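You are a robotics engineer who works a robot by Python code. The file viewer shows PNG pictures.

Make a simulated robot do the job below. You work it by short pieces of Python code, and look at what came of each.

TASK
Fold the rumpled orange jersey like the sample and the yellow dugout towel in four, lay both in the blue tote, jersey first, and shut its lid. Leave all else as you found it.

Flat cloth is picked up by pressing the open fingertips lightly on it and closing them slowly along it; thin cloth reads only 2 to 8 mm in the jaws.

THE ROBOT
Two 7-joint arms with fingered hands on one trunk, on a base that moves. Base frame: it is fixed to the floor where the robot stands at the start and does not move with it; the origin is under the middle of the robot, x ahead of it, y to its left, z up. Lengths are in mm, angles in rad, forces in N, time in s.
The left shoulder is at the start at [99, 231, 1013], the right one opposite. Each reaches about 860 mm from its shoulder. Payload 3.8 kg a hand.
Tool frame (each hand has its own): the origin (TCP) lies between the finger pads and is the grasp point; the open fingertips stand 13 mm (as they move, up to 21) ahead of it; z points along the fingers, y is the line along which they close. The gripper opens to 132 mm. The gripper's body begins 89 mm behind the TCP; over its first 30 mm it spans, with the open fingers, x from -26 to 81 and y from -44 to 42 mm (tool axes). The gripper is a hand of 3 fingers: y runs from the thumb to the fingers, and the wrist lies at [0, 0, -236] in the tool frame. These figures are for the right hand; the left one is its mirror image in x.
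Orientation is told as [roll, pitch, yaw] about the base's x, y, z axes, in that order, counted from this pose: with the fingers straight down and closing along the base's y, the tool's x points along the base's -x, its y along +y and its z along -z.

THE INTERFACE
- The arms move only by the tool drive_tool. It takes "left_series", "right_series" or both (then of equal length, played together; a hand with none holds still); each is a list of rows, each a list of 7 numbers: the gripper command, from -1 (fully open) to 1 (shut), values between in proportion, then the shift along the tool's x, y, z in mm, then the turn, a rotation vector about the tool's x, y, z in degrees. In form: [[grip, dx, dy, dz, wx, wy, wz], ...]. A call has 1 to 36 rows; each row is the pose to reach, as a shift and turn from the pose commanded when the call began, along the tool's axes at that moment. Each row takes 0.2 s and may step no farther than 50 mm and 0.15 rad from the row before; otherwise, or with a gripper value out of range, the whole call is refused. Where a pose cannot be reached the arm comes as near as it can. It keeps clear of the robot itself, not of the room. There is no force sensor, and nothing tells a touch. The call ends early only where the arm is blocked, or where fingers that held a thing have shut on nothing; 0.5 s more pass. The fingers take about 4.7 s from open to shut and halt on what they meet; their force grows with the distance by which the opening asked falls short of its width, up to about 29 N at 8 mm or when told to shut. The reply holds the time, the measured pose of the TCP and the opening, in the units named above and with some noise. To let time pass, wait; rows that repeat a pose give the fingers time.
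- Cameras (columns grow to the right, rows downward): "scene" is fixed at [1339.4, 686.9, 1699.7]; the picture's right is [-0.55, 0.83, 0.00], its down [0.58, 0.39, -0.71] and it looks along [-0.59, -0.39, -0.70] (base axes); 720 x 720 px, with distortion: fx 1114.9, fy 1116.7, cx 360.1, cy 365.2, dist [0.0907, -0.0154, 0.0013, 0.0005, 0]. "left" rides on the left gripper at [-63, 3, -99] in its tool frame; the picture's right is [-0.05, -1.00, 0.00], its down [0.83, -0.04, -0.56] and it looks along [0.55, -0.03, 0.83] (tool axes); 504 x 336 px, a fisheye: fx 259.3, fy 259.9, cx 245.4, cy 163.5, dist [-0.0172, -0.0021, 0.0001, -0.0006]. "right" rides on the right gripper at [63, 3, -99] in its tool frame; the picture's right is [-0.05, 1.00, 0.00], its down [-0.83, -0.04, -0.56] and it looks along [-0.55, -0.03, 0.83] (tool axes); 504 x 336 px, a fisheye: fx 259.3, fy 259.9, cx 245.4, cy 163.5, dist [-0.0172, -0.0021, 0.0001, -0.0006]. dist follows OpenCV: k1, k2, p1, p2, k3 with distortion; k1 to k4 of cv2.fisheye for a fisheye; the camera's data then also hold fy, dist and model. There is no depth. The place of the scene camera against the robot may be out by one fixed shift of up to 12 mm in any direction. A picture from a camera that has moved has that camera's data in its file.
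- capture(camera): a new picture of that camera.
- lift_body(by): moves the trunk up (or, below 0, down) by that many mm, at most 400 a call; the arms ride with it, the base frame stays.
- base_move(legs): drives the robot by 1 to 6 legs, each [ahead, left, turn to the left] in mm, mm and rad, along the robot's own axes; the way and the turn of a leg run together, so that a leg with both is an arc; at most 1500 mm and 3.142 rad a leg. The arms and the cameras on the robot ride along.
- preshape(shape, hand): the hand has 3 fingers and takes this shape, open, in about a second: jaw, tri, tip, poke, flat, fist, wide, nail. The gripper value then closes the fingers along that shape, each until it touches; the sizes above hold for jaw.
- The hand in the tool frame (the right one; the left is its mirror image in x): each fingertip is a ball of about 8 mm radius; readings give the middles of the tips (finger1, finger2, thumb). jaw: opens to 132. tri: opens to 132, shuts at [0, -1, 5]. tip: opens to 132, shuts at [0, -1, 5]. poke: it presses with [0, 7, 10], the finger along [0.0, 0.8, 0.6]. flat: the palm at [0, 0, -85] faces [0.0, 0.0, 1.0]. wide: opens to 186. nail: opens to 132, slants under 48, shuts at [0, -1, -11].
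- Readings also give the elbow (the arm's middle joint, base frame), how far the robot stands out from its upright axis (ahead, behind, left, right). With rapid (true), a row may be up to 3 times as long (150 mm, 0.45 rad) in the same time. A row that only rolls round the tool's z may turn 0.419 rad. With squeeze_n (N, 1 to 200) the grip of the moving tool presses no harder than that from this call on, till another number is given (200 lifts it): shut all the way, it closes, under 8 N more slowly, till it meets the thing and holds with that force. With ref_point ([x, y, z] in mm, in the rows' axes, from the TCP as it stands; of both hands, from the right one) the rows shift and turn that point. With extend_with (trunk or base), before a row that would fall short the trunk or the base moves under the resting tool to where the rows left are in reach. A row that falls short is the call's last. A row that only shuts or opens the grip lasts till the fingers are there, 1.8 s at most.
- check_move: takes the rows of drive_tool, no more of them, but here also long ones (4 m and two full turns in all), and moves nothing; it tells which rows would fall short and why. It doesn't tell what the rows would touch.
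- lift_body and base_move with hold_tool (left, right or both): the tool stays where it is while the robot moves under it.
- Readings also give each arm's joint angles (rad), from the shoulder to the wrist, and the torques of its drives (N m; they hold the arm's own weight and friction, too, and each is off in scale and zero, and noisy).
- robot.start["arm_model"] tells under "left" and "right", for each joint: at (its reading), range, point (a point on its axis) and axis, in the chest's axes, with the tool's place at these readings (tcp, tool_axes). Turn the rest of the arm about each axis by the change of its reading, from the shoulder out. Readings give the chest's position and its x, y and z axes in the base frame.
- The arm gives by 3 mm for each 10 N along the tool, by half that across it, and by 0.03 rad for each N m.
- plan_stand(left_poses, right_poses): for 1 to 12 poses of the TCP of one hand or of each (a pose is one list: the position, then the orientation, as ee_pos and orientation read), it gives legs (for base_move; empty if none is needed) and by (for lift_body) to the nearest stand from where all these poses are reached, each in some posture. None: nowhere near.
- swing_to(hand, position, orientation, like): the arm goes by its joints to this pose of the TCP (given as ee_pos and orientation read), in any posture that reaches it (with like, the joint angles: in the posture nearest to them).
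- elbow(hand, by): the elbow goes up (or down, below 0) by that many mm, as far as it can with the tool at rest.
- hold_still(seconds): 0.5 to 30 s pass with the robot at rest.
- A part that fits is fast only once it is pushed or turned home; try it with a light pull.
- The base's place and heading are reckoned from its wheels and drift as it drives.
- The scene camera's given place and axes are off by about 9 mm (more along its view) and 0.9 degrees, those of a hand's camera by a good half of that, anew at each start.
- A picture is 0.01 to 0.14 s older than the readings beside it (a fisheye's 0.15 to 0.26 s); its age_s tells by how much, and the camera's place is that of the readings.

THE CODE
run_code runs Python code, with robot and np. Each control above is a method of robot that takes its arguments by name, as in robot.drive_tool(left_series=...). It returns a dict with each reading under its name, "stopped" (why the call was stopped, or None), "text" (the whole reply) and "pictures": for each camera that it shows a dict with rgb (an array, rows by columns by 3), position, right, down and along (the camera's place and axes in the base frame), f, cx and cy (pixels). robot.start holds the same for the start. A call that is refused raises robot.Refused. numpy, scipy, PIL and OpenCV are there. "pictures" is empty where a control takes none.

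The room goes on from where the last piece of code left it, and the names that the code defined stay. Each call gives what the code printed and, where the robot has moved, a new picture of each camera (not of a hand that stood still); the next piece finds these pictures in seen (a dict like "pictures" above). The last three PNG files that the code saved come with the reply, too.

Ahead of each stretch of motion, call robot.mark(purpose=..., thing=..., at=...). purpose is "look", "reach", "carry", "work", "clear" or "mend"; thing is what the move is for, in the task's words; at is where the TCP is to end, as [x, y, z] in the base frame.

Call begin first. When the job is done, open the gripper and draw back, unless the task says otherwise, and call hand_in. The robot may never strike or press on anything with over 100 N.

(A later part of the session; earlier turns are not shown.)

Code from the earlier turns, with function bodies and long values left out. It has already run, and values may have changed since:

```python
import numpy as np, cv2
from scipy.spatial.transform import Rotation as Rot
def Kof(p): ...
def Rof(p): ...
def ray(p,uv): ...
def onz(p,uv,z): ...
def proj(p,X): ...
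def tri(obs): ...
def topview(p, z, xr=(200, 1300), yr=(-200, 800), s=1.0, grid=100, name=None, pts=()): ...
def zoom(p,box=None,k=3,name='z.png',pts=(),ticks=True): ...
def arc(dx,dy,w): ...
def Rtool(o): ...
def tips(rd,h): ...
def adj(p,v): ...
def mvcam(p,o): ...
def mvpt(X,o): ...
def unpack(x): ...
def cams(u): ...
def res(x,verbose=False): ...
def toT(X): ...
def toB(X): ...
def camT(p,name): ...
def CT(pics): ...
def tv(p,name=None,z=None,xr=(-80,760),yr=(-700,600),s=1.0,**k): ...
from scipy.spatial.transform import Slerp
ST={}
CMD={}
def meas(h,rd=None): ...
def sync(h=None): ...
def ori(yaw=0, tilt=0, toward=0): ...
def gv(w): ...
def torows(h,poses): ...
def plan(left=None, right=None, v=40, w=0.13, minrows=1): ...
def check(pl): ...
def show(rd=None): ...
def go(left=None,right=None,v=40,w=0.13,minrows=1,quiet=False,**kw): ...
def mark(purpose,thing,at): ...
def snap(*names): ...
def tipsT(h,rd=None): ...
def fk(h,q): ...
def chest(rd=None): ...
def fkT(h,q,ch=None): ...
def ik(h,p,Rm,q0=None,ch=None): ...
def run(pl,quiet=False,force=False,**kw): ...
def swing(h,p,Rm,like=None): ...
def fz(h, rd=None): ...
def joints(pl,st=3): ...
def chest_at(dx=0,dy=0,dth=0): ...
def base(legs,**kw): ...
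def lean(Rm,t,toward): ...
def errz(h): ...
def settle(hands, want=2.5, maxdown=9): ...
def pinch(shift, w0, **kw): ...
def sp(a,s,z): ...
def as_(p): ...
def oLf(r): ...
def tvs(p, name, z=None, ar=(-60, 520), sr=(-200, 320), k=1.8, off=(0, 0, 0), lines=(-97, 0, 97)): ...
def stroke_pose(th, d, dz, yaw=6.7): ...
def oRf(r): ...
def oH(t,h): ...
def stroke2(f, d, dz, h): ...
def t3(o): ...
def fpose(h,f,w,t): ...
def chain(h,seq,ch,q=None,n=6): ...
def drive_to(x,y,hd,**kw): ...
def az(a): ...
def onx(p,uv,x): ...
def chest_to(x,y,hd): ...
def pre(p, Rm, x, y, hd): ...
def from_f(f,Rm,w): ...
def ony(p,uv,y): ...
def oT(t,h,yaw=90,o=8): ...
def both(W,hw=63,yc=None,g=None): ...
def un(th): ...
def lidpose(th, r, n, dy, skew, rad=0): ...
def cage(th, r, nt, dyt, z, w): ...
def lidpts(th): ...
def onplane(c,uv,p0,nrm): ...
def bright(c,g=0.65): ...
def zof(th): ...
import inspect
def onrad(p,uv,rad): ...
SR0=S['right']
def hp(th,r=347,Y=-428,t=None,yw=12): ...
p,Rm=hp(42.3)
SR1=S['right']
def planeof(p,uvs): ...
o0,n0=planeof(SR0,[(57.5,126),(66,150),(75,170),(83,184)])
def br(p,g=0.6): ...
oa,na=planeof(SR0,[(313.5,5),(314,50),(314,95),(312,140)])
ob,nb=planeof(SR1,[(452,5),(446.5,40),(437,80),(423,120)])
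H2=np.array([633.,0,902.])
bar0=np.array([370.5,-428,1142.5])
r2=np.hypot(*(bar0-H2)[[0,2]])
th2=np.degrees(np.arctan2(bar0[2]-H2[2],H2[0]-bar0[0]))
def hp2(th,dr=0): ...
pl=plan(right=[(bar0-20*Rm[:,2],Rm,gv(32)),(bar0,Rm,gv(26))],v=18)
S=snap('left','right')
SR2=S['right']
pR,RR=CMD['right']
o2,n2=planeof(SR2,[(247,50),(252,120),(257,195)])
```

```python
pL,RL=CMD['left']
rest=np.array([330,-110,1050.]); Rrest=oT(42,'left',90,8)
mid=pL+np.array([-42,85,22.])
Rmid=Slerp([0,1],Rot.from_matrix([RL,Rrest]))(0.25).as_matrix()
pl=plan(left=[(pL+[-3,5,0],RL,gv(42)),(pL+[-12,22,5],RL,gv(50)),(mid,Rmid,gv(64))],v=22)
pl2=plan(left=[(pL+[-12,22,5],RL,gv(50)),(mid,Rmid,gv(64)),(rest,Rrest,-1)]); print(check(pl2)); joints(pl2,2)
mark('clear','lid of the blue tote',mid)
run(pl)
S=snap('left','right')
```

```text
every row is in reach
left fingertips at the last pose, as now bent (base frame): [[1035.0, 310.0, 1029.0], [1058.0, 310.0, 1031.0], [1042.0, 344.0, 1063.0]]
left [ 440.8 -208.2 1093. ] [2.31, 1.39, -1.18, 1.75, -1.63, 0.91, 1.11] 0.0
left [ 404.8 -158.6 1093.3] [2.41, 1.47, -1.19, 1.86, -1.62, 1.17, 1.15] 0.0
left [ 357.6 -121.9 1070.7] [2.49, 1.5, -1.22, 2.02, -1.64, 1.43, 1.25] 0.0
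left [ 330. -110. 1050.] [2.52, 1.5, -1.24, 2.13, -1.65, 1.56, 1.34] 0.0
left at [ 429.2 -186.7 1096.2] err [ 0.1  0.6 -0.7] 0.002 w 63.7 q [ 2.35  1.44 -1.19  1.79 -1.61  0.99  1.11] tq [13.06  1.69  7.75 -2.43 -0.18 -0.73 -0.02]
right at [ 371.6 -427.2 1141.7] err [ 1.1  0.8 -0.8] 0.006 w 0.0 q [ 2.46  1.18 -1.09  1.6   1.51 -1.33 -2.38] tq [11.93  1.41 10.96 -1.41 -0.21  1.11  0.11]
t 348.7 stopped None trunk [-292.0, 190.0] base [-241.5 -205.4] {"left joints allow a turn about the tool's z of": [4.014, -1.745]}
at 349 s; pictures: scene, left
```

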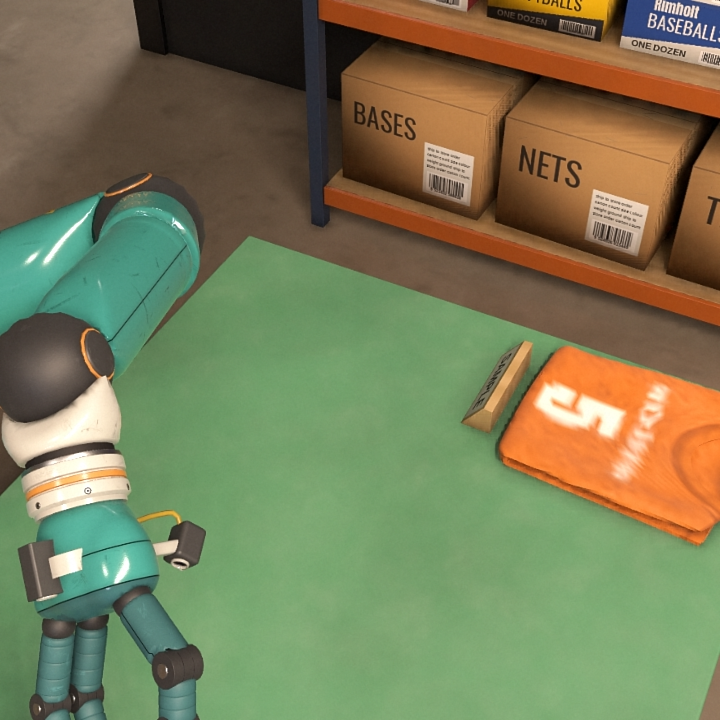

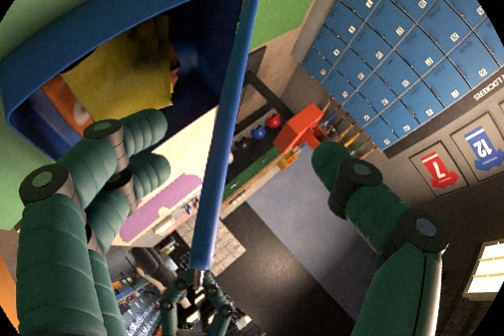

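```python
ths=[38,32,26,20,14,9,5,2.2]
rest=np.array([335,-100,1015.]); pL,RL=CMD['left']
sl=Slerp([0,1],Rot.from_matrix([RL,Rrest]))
fs=[0.14,0.32,0.5,0.68,0.84,0.94,0.99,1.0]
Lw=[(pL+(rest-pL)*f+np.array([0,18*np.sin(np.pi*f),0]),sl(f).as_matrix(),max(-1,gv(64+75*f))) for f in fs]
Rw=[(*hp2(t,1.0),1.0) for t in ths]
pl=plan(left=Lw,right=Rw,v=20)
print(check(pl)); print(np.round(Rw[-1][0]))
mark('work','lid of the blue tote',hp2(0.5,1.0)[0])
run(pl,squeeze_n=9)
S=snap('left','right')
zoom(br(S['right'],0.75),None,2,'/tmp/z1.png'); zoom(br(S['left'],0.7),None,2,'/tmp/z2.png')
```

```text
every row is in reach
left fingertips at the last pose, as now bent (base frame): [[1026.0, 301.0, 983.0], [1049.0, 302.0, 985.0], [1031.0, 361.0, 1039.0]]
right fingertips at the last pose, as now bent (base frame): [[1376.0, 310.0, 908.0], [1353.0, 304.0, 909.0], [1365.0, 310.0, 918.0]]
[ 276. -428.  916.]
left at [ 335.2 -100.1 1014.1] err [ 0.2 -0.1 -0.9] 0.001 w 132.0 q [ 2.42  1.55 -1.23  2.2  -1.72  1.49  1.36] tq [10.51  0.64  6.52 -3.8  -0.53 -0.25 -0.02]
right at [ 278.3 -427.7  919.6] err [2.  0.3 3.9] 0.006 w 0.0 q [ 1.95  1.49 -1.18  2.45  0.74 -1.04 -1.71] tq [6.13 1.38 5.55 1.82 0.63 0.98 0.05]
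t 351.8 stopped None trunk [-292.0, 190.0] base [-241.5 -205.4] {"left joints allow a turn about the tool's z of": [4.363, -1.571], "right joints allow a turn about the tool's z of": [6.109, -1.396]}
at 352 s; pictures: scene, right, left, z1.png, z2.png
```

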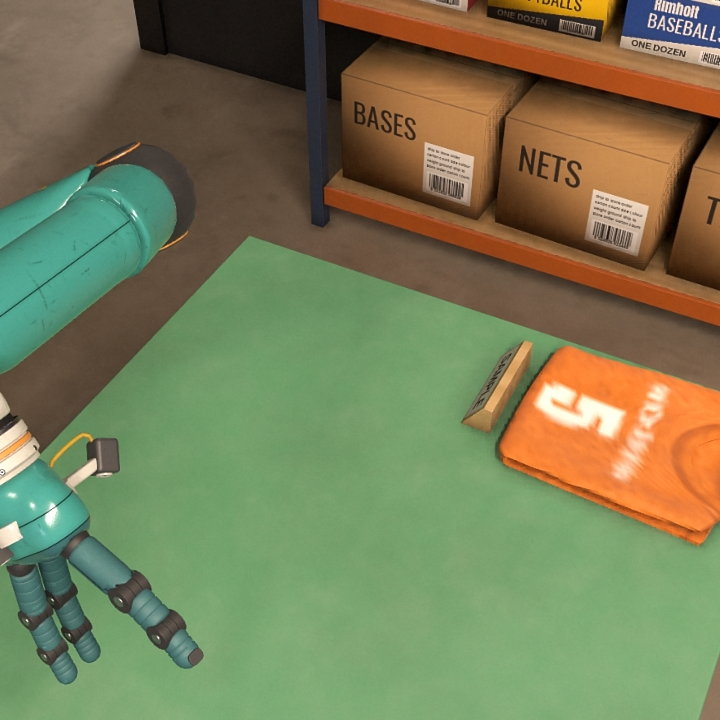

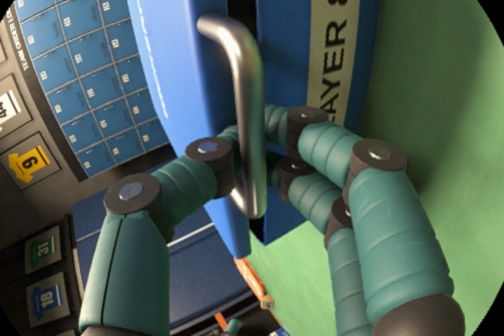

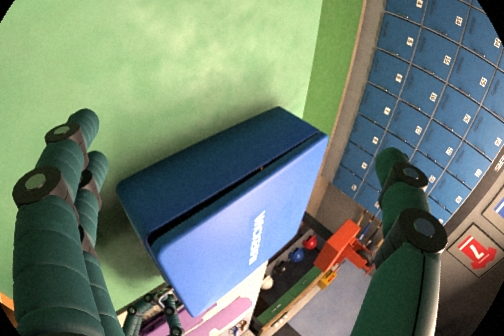

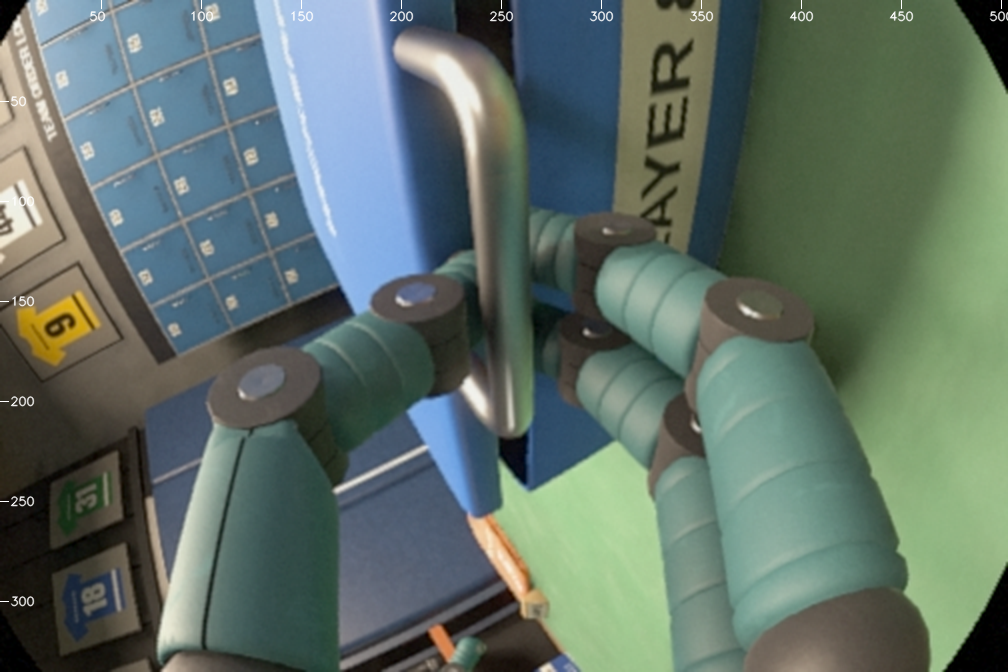

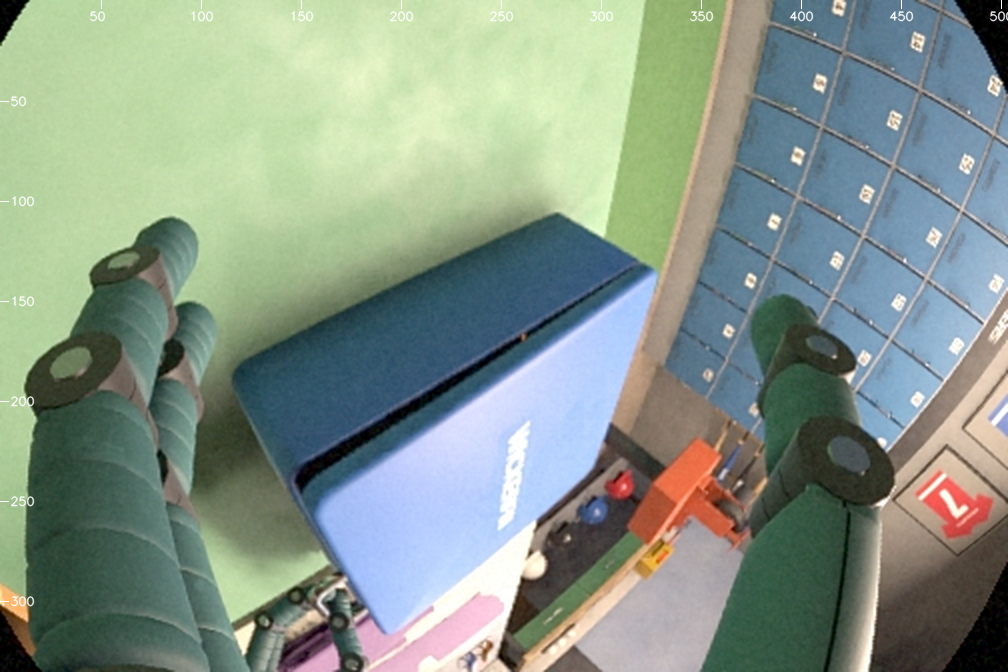

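```python
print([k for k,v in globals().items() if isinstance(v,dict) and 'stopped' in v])
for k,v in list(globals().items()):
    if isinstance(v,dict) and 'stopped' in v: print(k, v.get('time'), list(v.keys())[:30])
print(meas('right'))
zoom(br(S['left'],0.6),(110,110,340,330),4,'/tmp/z2.png')
zoom(br(S['right'],0.7),(170,0,340,270),4,'/tmp/z1.png')
```

```text
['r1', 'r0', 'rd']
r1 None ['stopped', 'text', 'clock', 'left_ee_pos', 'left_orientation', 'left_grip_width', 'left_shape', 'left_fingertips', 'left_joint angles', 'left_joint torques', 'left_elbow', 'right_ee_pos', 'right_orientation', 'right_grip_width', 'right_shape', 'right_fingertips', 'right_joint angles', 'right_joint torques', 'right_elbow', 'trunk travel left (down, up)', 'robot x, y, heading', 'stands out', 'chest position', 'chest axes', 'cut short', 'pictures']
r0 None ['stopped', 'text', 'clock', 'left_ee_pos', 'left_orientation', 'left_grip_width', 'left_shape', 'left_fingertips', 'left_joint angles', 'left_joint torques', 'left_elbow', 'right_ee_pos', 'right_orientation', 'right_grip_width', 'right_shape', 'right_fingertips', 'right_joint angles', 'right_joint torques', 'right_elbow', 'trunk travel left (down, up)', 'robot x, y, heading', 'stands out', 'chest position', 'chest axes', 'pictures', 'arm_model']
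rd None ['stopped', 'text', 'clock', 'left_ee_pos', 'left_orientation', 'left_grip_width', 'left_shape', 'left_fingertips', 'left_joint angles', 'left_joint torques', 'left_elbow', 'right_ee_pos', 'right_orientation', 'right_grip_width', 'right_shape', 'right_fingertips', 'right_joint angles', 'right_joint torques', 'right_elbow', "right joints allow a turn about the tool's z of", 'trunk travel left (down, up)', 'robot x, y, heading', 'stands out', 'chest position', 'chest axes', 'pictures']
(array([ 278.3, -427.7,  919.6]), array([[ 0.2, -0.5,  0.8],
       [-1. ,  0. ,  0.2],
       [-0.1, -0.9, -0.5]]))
at 352 s; pictures: z2.png, z1.png
```

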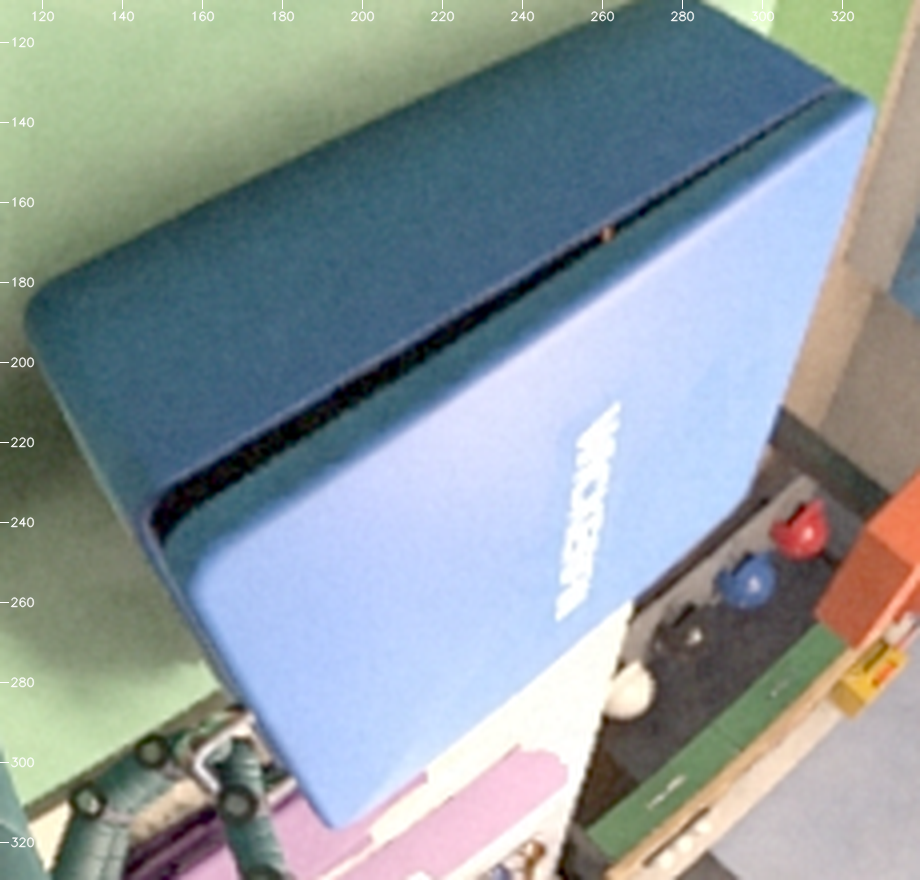

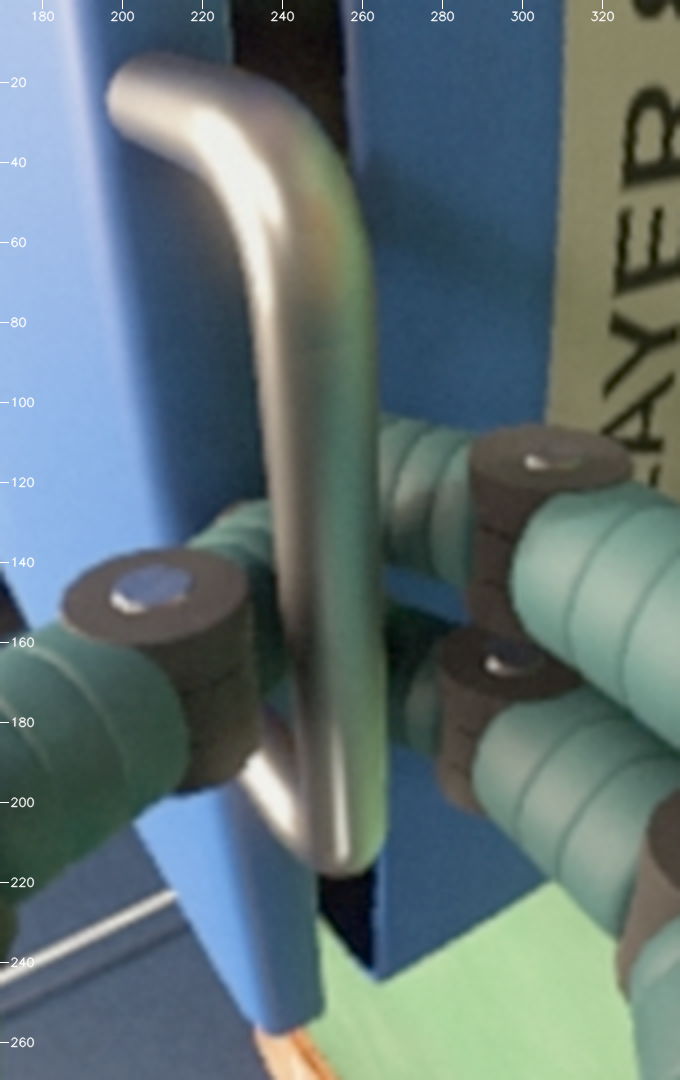

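```python
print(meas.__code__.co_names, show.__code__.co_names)
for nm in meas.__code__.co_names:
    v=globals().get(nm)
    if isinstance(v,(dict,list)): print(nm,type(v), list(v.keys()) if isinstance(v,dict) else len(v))
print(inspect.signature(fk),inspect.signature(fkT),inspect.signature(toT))
am=robot.start['arm_model']['right']; print(am.keys() if isinstance(am,dict) else type(am)); print(am)
```

```text
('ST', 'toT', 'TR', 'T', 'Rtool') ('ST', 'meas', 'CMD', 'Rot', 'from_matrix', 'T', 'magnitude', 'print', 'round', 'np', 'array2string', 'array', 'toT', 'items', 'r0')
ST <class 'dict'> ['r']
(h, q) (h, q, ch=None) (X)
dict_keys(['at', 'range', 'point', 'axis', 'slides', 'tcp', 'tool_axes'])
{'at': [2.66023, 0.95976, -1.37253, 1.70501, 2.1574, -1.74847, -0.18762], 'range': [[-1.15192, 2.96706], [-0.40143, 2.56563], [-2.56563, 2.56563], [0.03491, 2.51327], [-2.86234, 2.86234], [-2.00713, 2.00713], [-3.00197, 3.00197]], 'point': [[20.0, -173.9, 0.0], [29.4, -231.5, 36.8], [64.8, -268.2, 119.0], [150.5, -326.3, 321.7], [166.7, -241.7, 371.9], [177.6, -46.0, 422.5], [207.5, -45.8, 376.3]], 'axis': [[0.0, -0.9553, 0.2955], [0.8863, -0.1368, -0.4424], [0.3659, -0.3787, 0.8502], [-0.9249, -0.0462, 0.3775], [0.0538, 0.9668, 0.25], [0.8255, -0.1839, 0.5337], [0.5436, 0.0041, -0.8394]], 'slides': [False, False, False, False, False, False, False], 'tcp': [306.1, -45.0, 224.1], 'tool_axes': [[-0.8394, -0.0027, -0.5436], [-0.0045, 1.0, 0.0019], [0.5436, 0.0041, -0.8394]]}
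at 352 s; pictures: none, as the robot has not moved
```

```python
r=ST['r']; print(r['text'][:1800])
print('elbow T',np.round(toT(np.array(r['right_elbow']))), 'chest',np.round(toT(np.array(r['chest position']))))
q=np.array(r['right_joint angles']); p0=fkT('right',q)[0]; print(np.round(p0,1))
for j in range(7):
    qq=q.copy(); qq[j]-=0.01; print(j+1,np.round(fkT('right',qq)[0]-p0,2))
for t,yw in [(60,12),(55,12),(52,12)]:
    pl=plan(right=[(np.array([277,-428,904.]),hp(0,t=t,yw=yw)[1],1.0)],v=8); print(t,check(pl)[:200]); joints(pl,1)
```

```text
clock: 351.8
left_ee_pos: [1034.0, 328.3, 1014.1]
left_orientation: [-0.737, 0.103, -3.124]
left_grip_width: 132.0
left_shape: jaw
left_fingertips: [[-11.8, 74.6, 5.4], [12.0, 73.8, 5.3], [0.1, -75.3, 4.0]]
left_joint angles: [2.416, 1.548, -1.23, 2.197, -1.716, 1.492, 1.36]
left_joint torques: [10.51, 0.64, 6.52, -3.8, -0.53, -0.25, -0.02]
left_elbow: [741.9, 78.8, 1119.0]
right_ee_pos: [1365.9, 308.1, 919.6]
right_orientation: [-1.051, -0.103, -2.853]
right_grip_width: 0.0
right_shape: jaw
right_fingertips: [[11.9, 3.9, 3.1], [-11.4, 1.7, 4.6], [-1.1, -5.6, 4.6]]
right_joint angles: [1.948, 1.492, -1.178, 2.452, 0.745, -1.044, -1.712]
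right_joint torques: [6.13, 1.38, 5.55, 1.82, 0.63, 0.98, 0.05]
right_elbow: [1718.0, 17.0, 1047.9]
left joints allow a turn about the tool's z of: [4.363, -1.571]
right joints allow a turn about the tool's z of: [6.109, -1.396]
trunk travel left (down, up): [-292.0, 190.0]
robot x, y, heading: [1202.6, -233.1, 1.486]
stands out: [610.0, 290.0, 550.0, 560.0]
chest position: [1207.5, -175.1, 994.9]
chest axes: [[0.0718, 0.8358, -0.5443], [-0.9963, 0.0856, 0.0001], [0.0466, 0.5423, 0.8389]]
elbow T [ -50. -745. 1048.] chest [-184. -217.  995.]
[ 278.  -427.4  919. ]
1 [-0.7 -1.2 -4.7]
2 [-0.5  4.5 -1. ]
3 [-0.7 -1.  -4.4]
4 [ 3.3 -3.   0.8]
5 [ 1.1 -0.3  1.7]
6 [ 0.2 -2.3 -0.5]
7 [-0. -0. -0.]
60 every row is in reach
right fingertips at the last pose, as now bent (base frame): [[1377.0, 311.0, 898.0], [1353.0, 306.0, 901.0], [1364.0, 313.0, 906.0]]
right [ 276.6 -428.   909.9] [1.92, 1.49, -1.19, 2.46, 0.7, -1.03, -1.7] 0.0
right [ 277. -428.  904.] [1.9, 1.49, -1.19, 2.46, 0.67, -1.03, -1.68] 0.0
55 every row is in reach
right fingertips at the last pose, as now bent (base frame): [[1377.0, 310.0, 898.0], [1353.0, 306.0, 901.0], [1364.0, 313.0, 906.0]]
right [ 276.6 -428.   909.9] [1.95, 1.49, -1.19, 2.44, 0.79, -1.03, -1.73] 0.0
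right [ 277. -428.  904.] [1.96, 1.48, -1.19, 2.42, 0.84, -1.03, -1.76] 0.0
52 every row is in reach
right fingertips at the last pose, as now bent (base frame): [[1377.0, 310.0, 898.0], [1353.0, 306.0, 901.0], [1364.0, 313.0, 906.0]]
right [ 276.6 -428.   909.9] [1.96, 1.49, -1.19, 2.42, 0.84, -1.04, -1.76] 0.0
right [ 277. -428.  904.] [1.99, 1.48, -1.19, 2.39, 0.94, -1.04, -1.8] 0.0
at 352 s; pictures: scene
```

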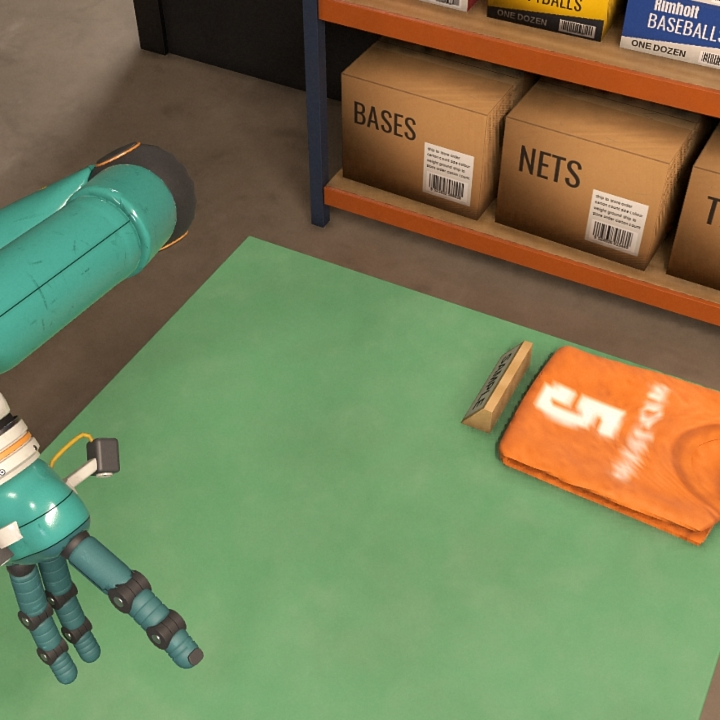

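```python
Rend=hp(0,t=56,yw=12)[1]
mark('work','lid of the blue tote',np.array([280,-428,902.]))
run(plan(right=[(np.array([279.5,-428,910.]),hp(0,t=58,yw=12)[1],1.0),(np.array([280,-428,902.]),Rend,1.0)],v=5),squeeze_n=9)
S=snap('left','right'); print(ST['r']['right_fingertips'])
zoom(br(S['left'],0.6),(110,110,340,330),4,'/tmp/z2.png')
zoom(br(S['right'],0.7),(170,0,340,270),4,'/tmp/z1.png')
```

```text
left at [ 334.4  -99.8 1014.7] err [-0.6  0.2 -0.3] 0.003 w 132.0 q [ 2.42  1.55 -1.23  2.2  -1.71  1.49  1.36] tq [10.25  1.11  6.61 -3.32 -0.5  -0.22  0.  ]
right at [ 280.8 -426.5  907.2] err [0.8 1.5 5.2] 0.005 w 0.0 q [ 1.95  1.48 -1.19  2.41  0.81 -1.03 -1.75] tq [ 4.95  1.89  4.53  0.25  0.36 -0.03  0.08]
t 352.9 stopped None trunk [-292.0, 190.0] base [-241.5 -205.4] {"right joints allow a turn about the tool's z of": [5.934, -1.396]}
[[11.8, 4.2, 4.0], [-11.4, 1.7, 4.6], [-1.1, -5.6, 4.6]]
at 353 s; pictures: scene, right, z2.png, z1.png
```

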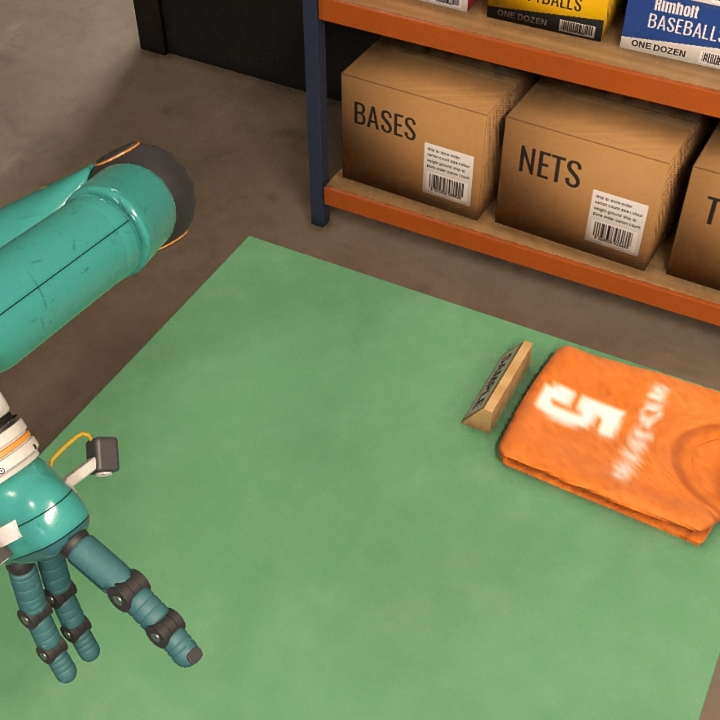

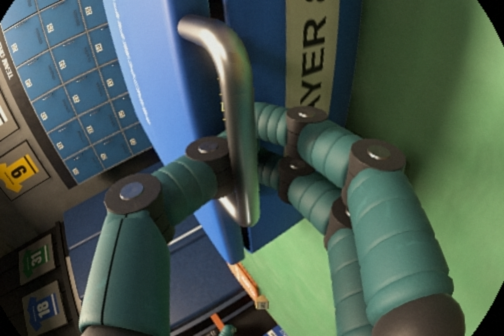

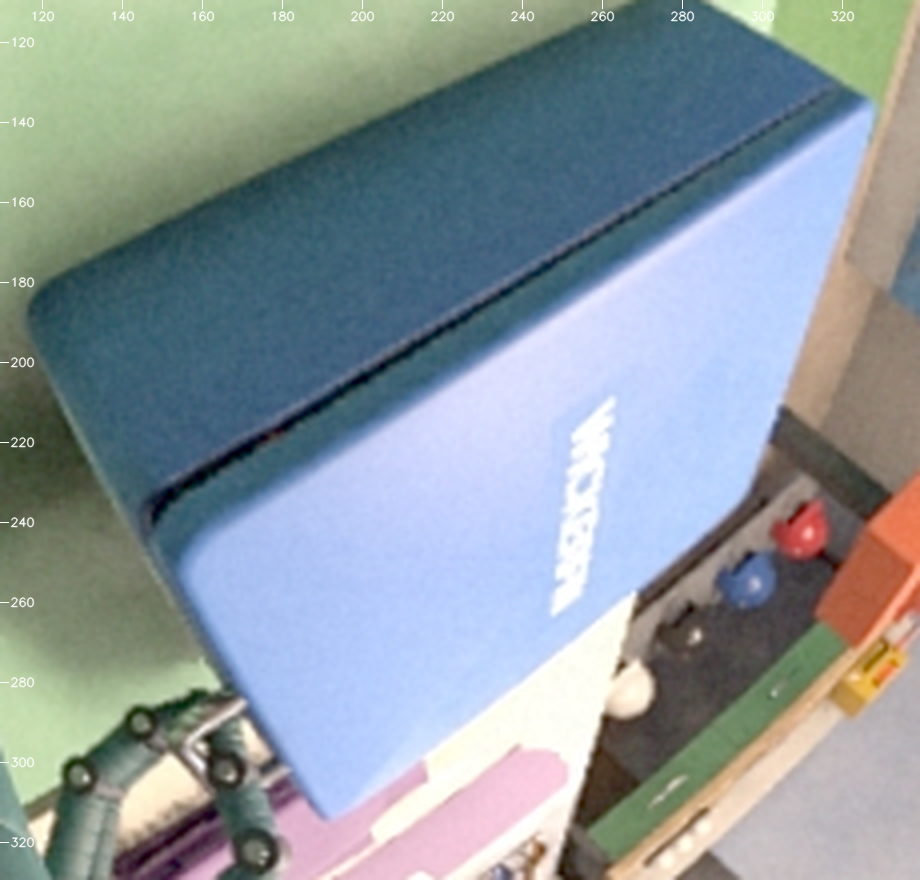

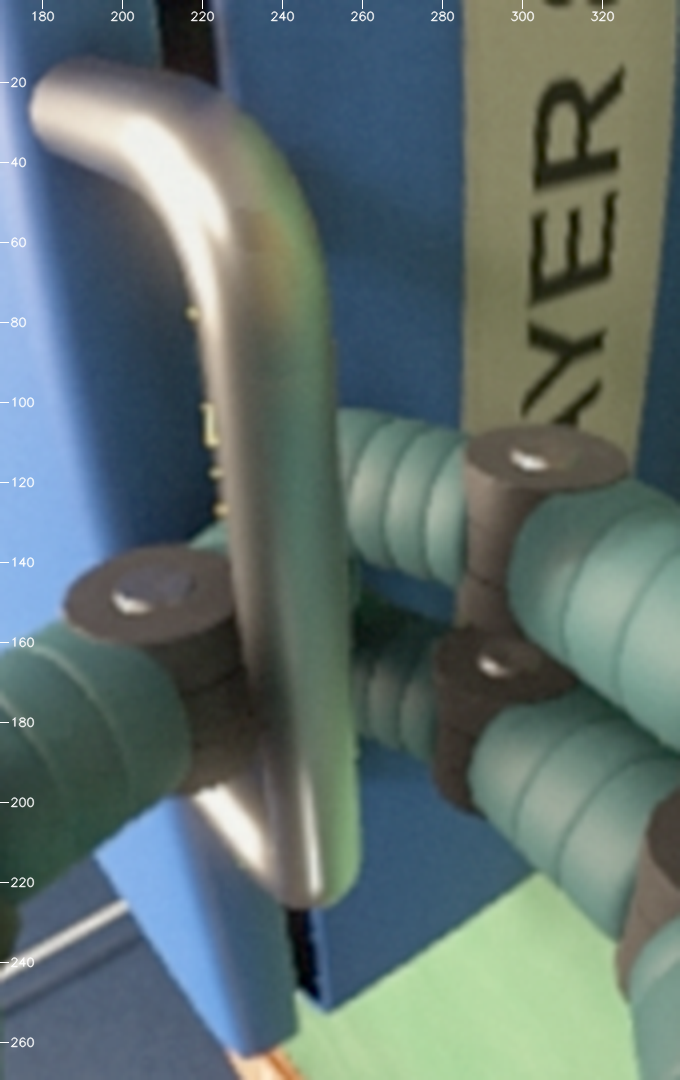

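```python
SLa=S['left']; SRa=S['right']
run(plan(right=[(np.array([280,-428,895.]),Rend,1.0)],v=3.5),squeeze_n=25)
S=snap('left','right'); print(ST['r']['right_fingertips'])
zoom(br(S['left'],0.6),(110,110,340,330),4,'/tmp/z2.png')
zoom(br(S['right'],0.7),(150,0,320,280),4,'/tmp/z1.png')
```

```text
left at [ 334.3  -99.6 1014.9] err [-0.7  0.4 -0.1] 0.003 w 132.0 q [ 2.42  1.55 -1.23  2.2  -1.71  1.49  1.36] tq [ 9.71  1.06  6.42 -3.02 -0.53 -0.19  0.06]
right at [ 280.3 -426.3  900.2] err [0.3 1.7 5.2] 0.005 w 0.0 q [ 1.93  1.47 -1.19  2.42  0.79 -1.02 -1.74] tq [ 5.25  2.47  4.79  0.19  0.41 -0.04  0.04]
t 354.5 stopped None trunk [-292.0, 190.0] base [-241.5 -205.4] {"right joints allow a turn about the tool's z of": [6.109, -1.396]}
[[11.8, 5.0, 4.0], [-11.6, 3.3, 4.6], [-0.6, -6.1, 3.7]]
at 355 s; pictures: scene, right, z2.png, z1.png
```

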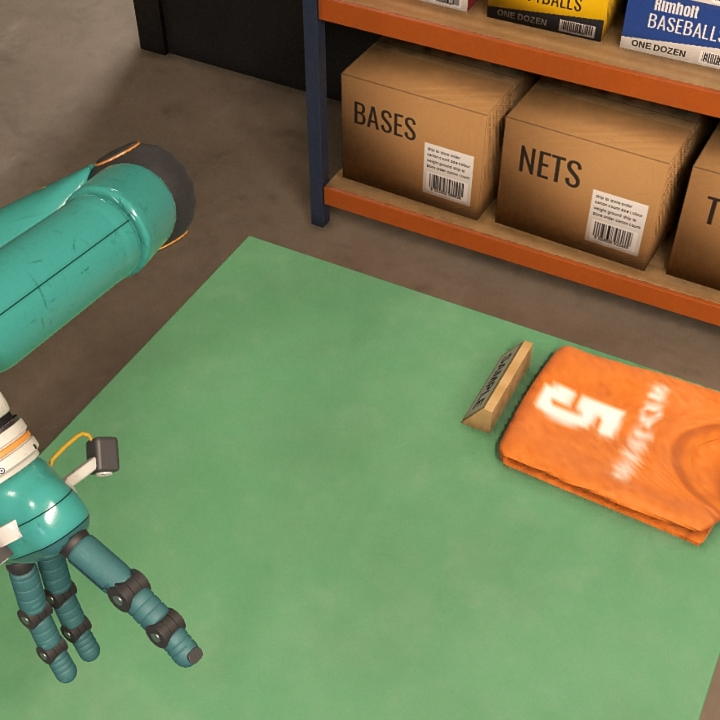

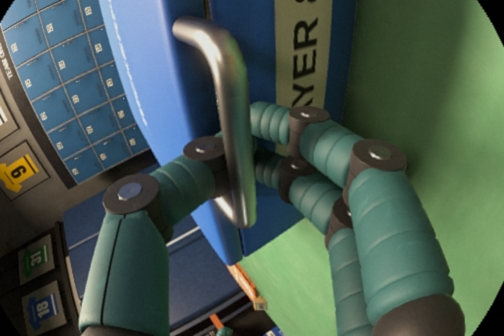

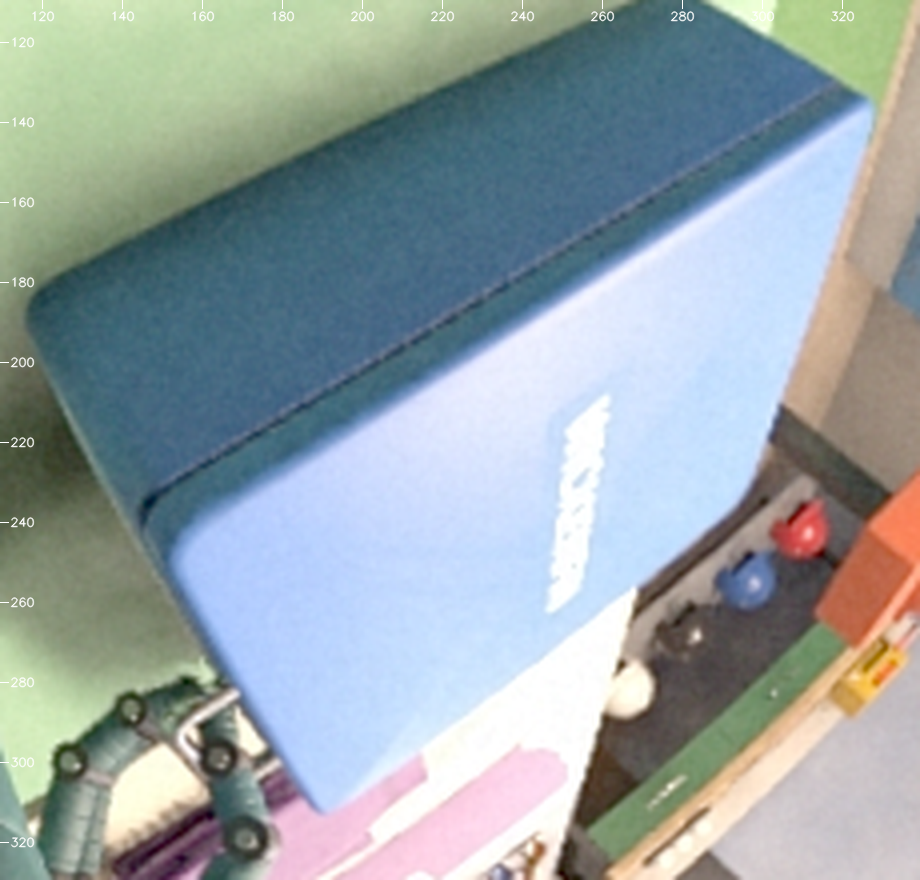

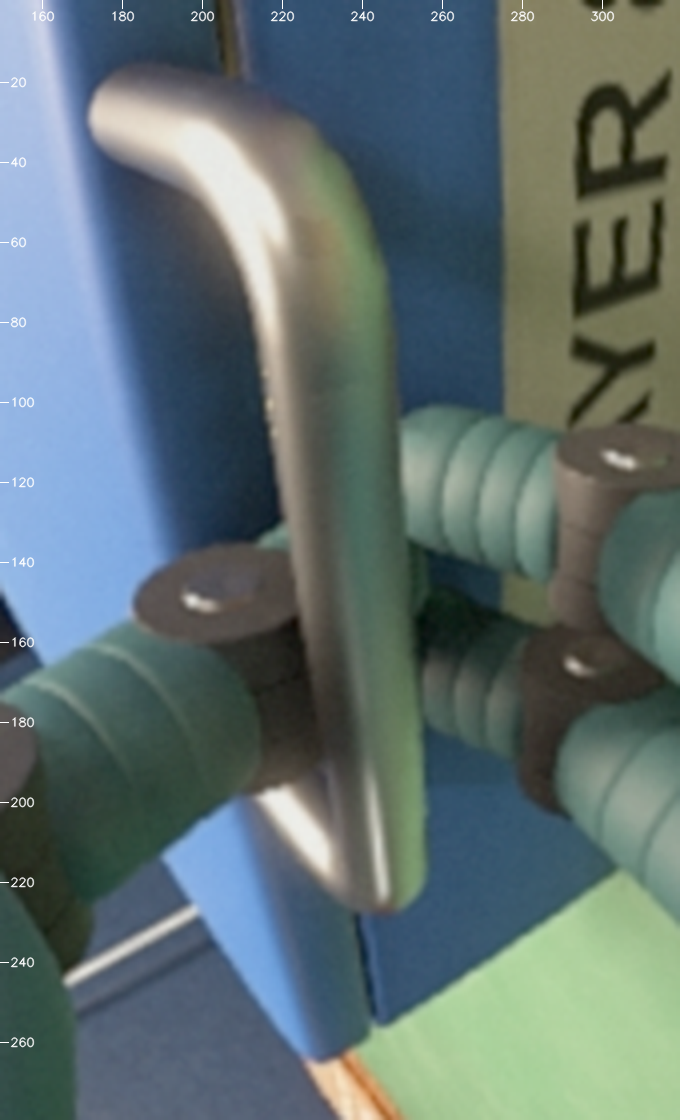

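```python
SLb=S['left']; SRb=S['right']
run(plan(right=[(np.array([280,-428,890.]),Rend,1.0)],v=5),squeeze_n=25)
S=snap('left','right'); print(ST['r']['right_fingertips'])
zoom(br(S['left'],0.6),(110,110,340,330),4,'/tmp/z2.png')
zoom(br(S['right'],0.7),(150,0,320,280),4,'/tmp/z1.png')
```

```text
left at [ 334.2  -99.6 1015. ] err [-0.8  0.4  0. ] 0.003 w 132.0 q [ 2.42  1.55 -1.23  2.2  -1.71  1.49  1.36] tq [ 9.82  1.05  6.49 -3.44 -0.5  -0.25  0.01]
right at [ 280.5 -426.2  898. ] err [0.5 1.8 8. ] 0.008 w 0.0 q [ 1.93  1.47 -1.2   2.42  0.77 -1.02 -1.74] tq [ 4.2   2.    2.68  0.79  0.87 -0.16  0.06]
t 355.1 stopped None trunk [-292.0, 190.0] base [-241.5 -205.4] {"right joints allow a turn about the tool's z of": [6.109, -1.396]}
[[11.8, 5.0, 4.0], [-12.3, 1.4, 5.6], [-0.7, -6.5, 3.6]]
at 355 s; pictures: scene, z2.png, z1.png
```

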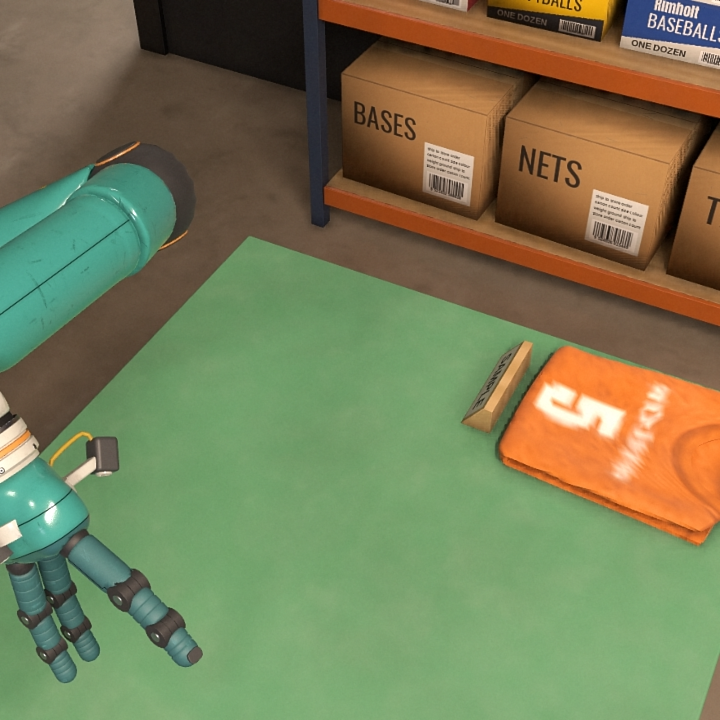

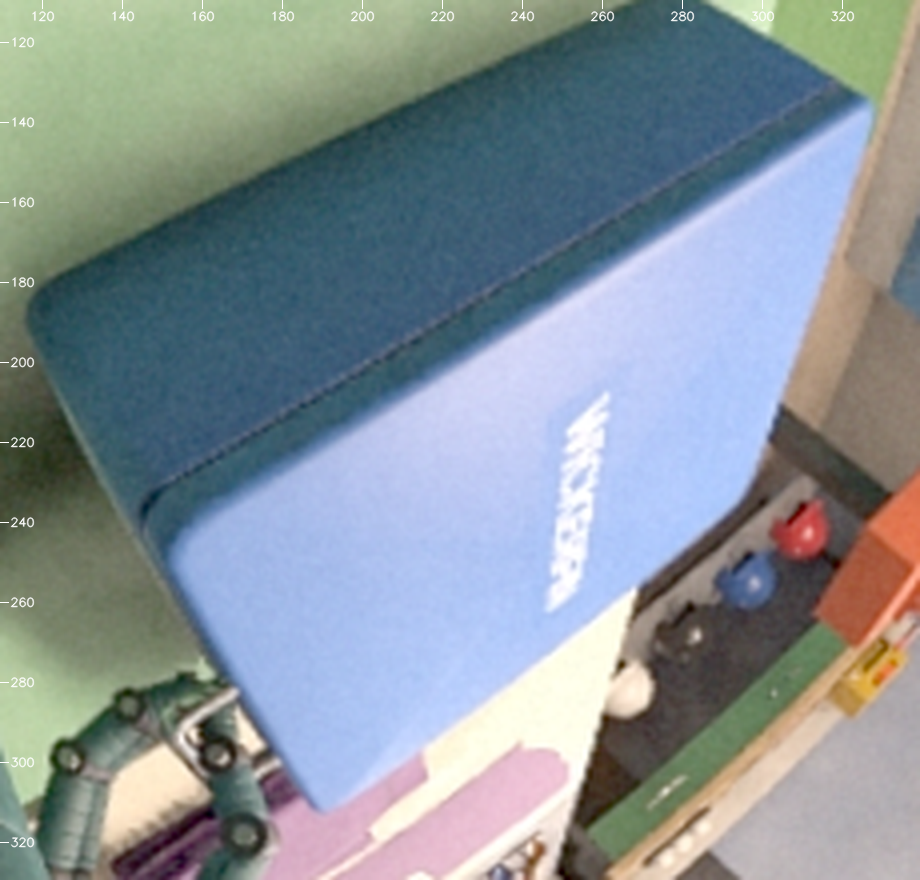

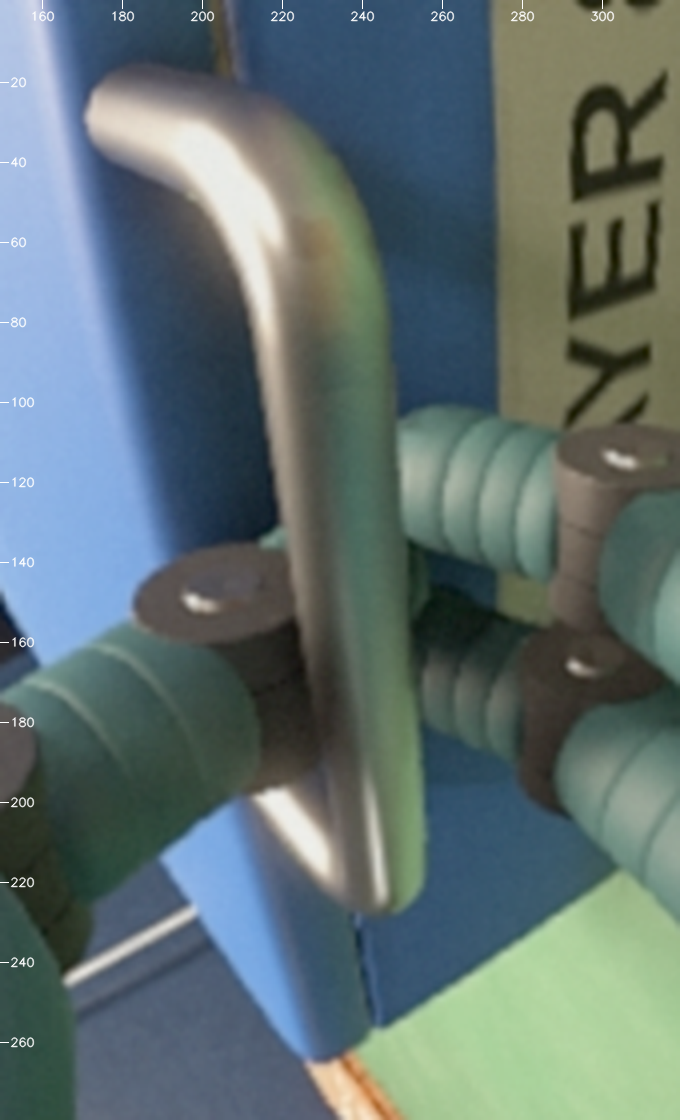

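```python
SLc=S['left']
pend=np.array([225,-480,1040.]); Rr=oT(42,'right',90,5)
mark('clear','lid of the blue tote',pend)
p1=np.array([278,-428,899.])
run(plan(right=[(p1,Rend,gv(8)),(p1,Rend,gv(38))],v=20),quiet=True,squeeze_n=200)
w=ST['r']['right_grip_width']; print('w',w,meas('right')[0])
if w>30:
    pl=plan(right=[(p1+[-16,-3,12],Rend,gv(46)),(p1+[-34,-10,30],hp(0,t=52,yw=11)[1],gv(58)),(np.array([230,-458,985.]),hp(0,t=46,yw=8)[1],gv(90)),(pend,Rr,-1)],v=24)
    run(pl)
S=snap('left','right')
zoom(br(S['left'],0.6),(110,110,340,330),4,'/tmp/z2.png')
zoom(br(S['right'],0.75),None,2,'/tmp/z1.png')
```

```text
w 15.8 [ 276.  -426.4  898.8]
at 356 s; pictures: scene, right, z2.png, z1.png
```

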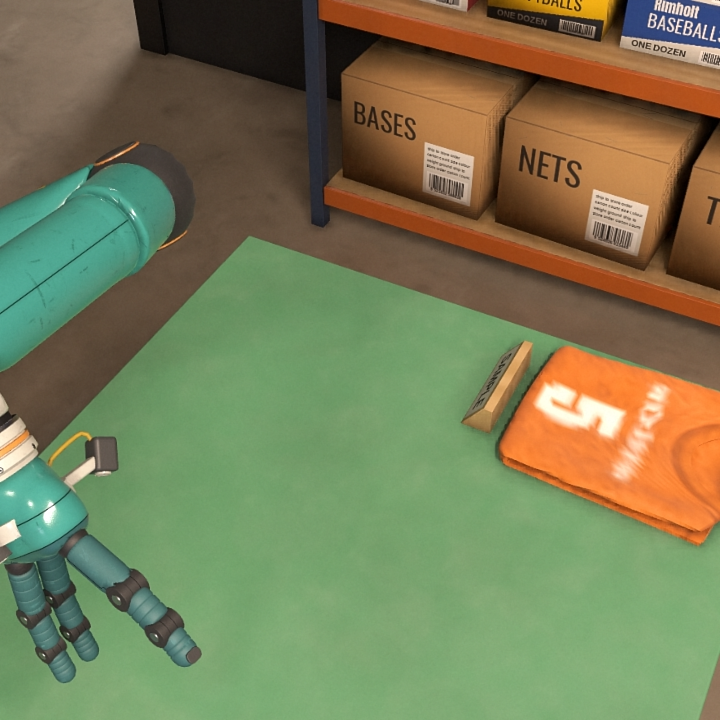

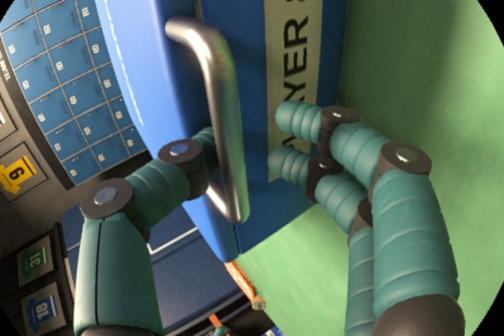

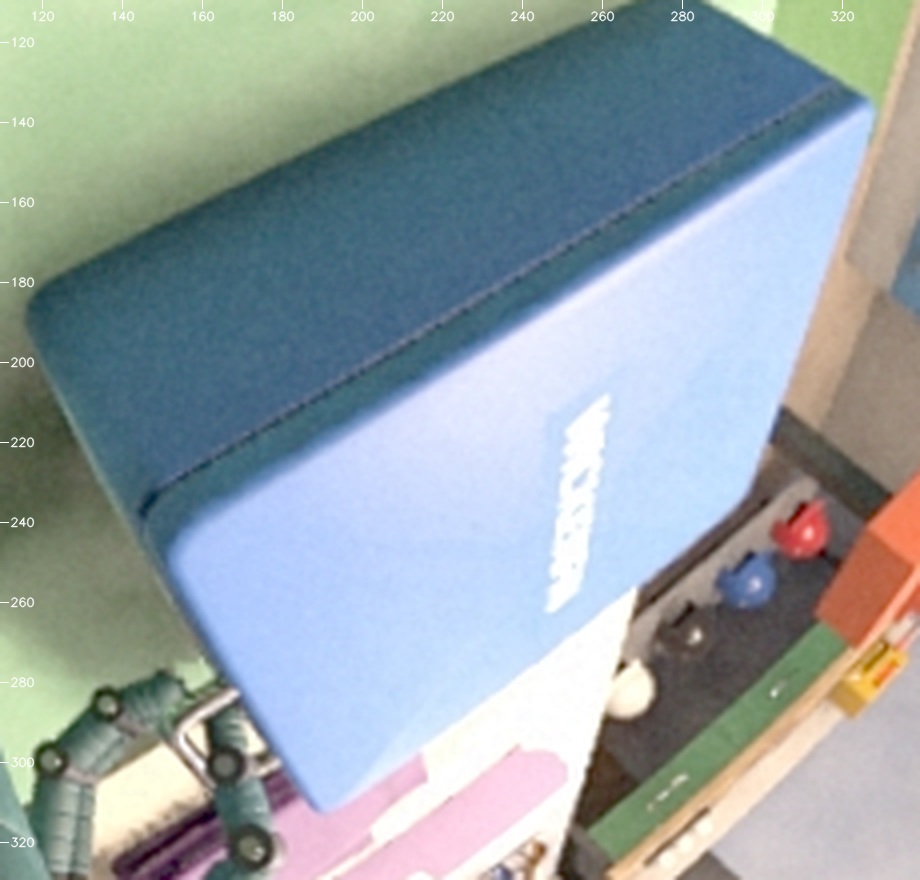

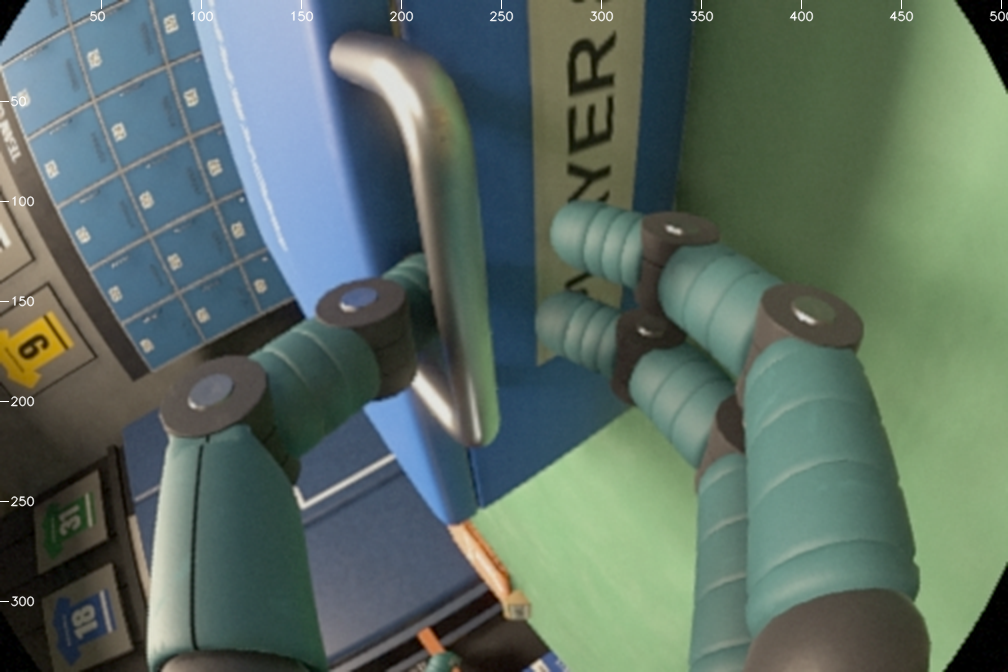

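```python
S=snap('left','right')
zoom(br(S['right'],0.75),None,2,'/tmp/z1.png')
print(robot.check_move(right_series=[[gv(38),0,0,0,0,0,0]])['text'][:900])
```

```text
every row is in reach
right fingertips at the last pose, as now bent (base frame): [[1377.0, 301.0, 873.0], [1354.0, 294.0, 877.0], [1364.0, 322.0, 916.0]]
at 356 s; pictures: scene, z1.png
```

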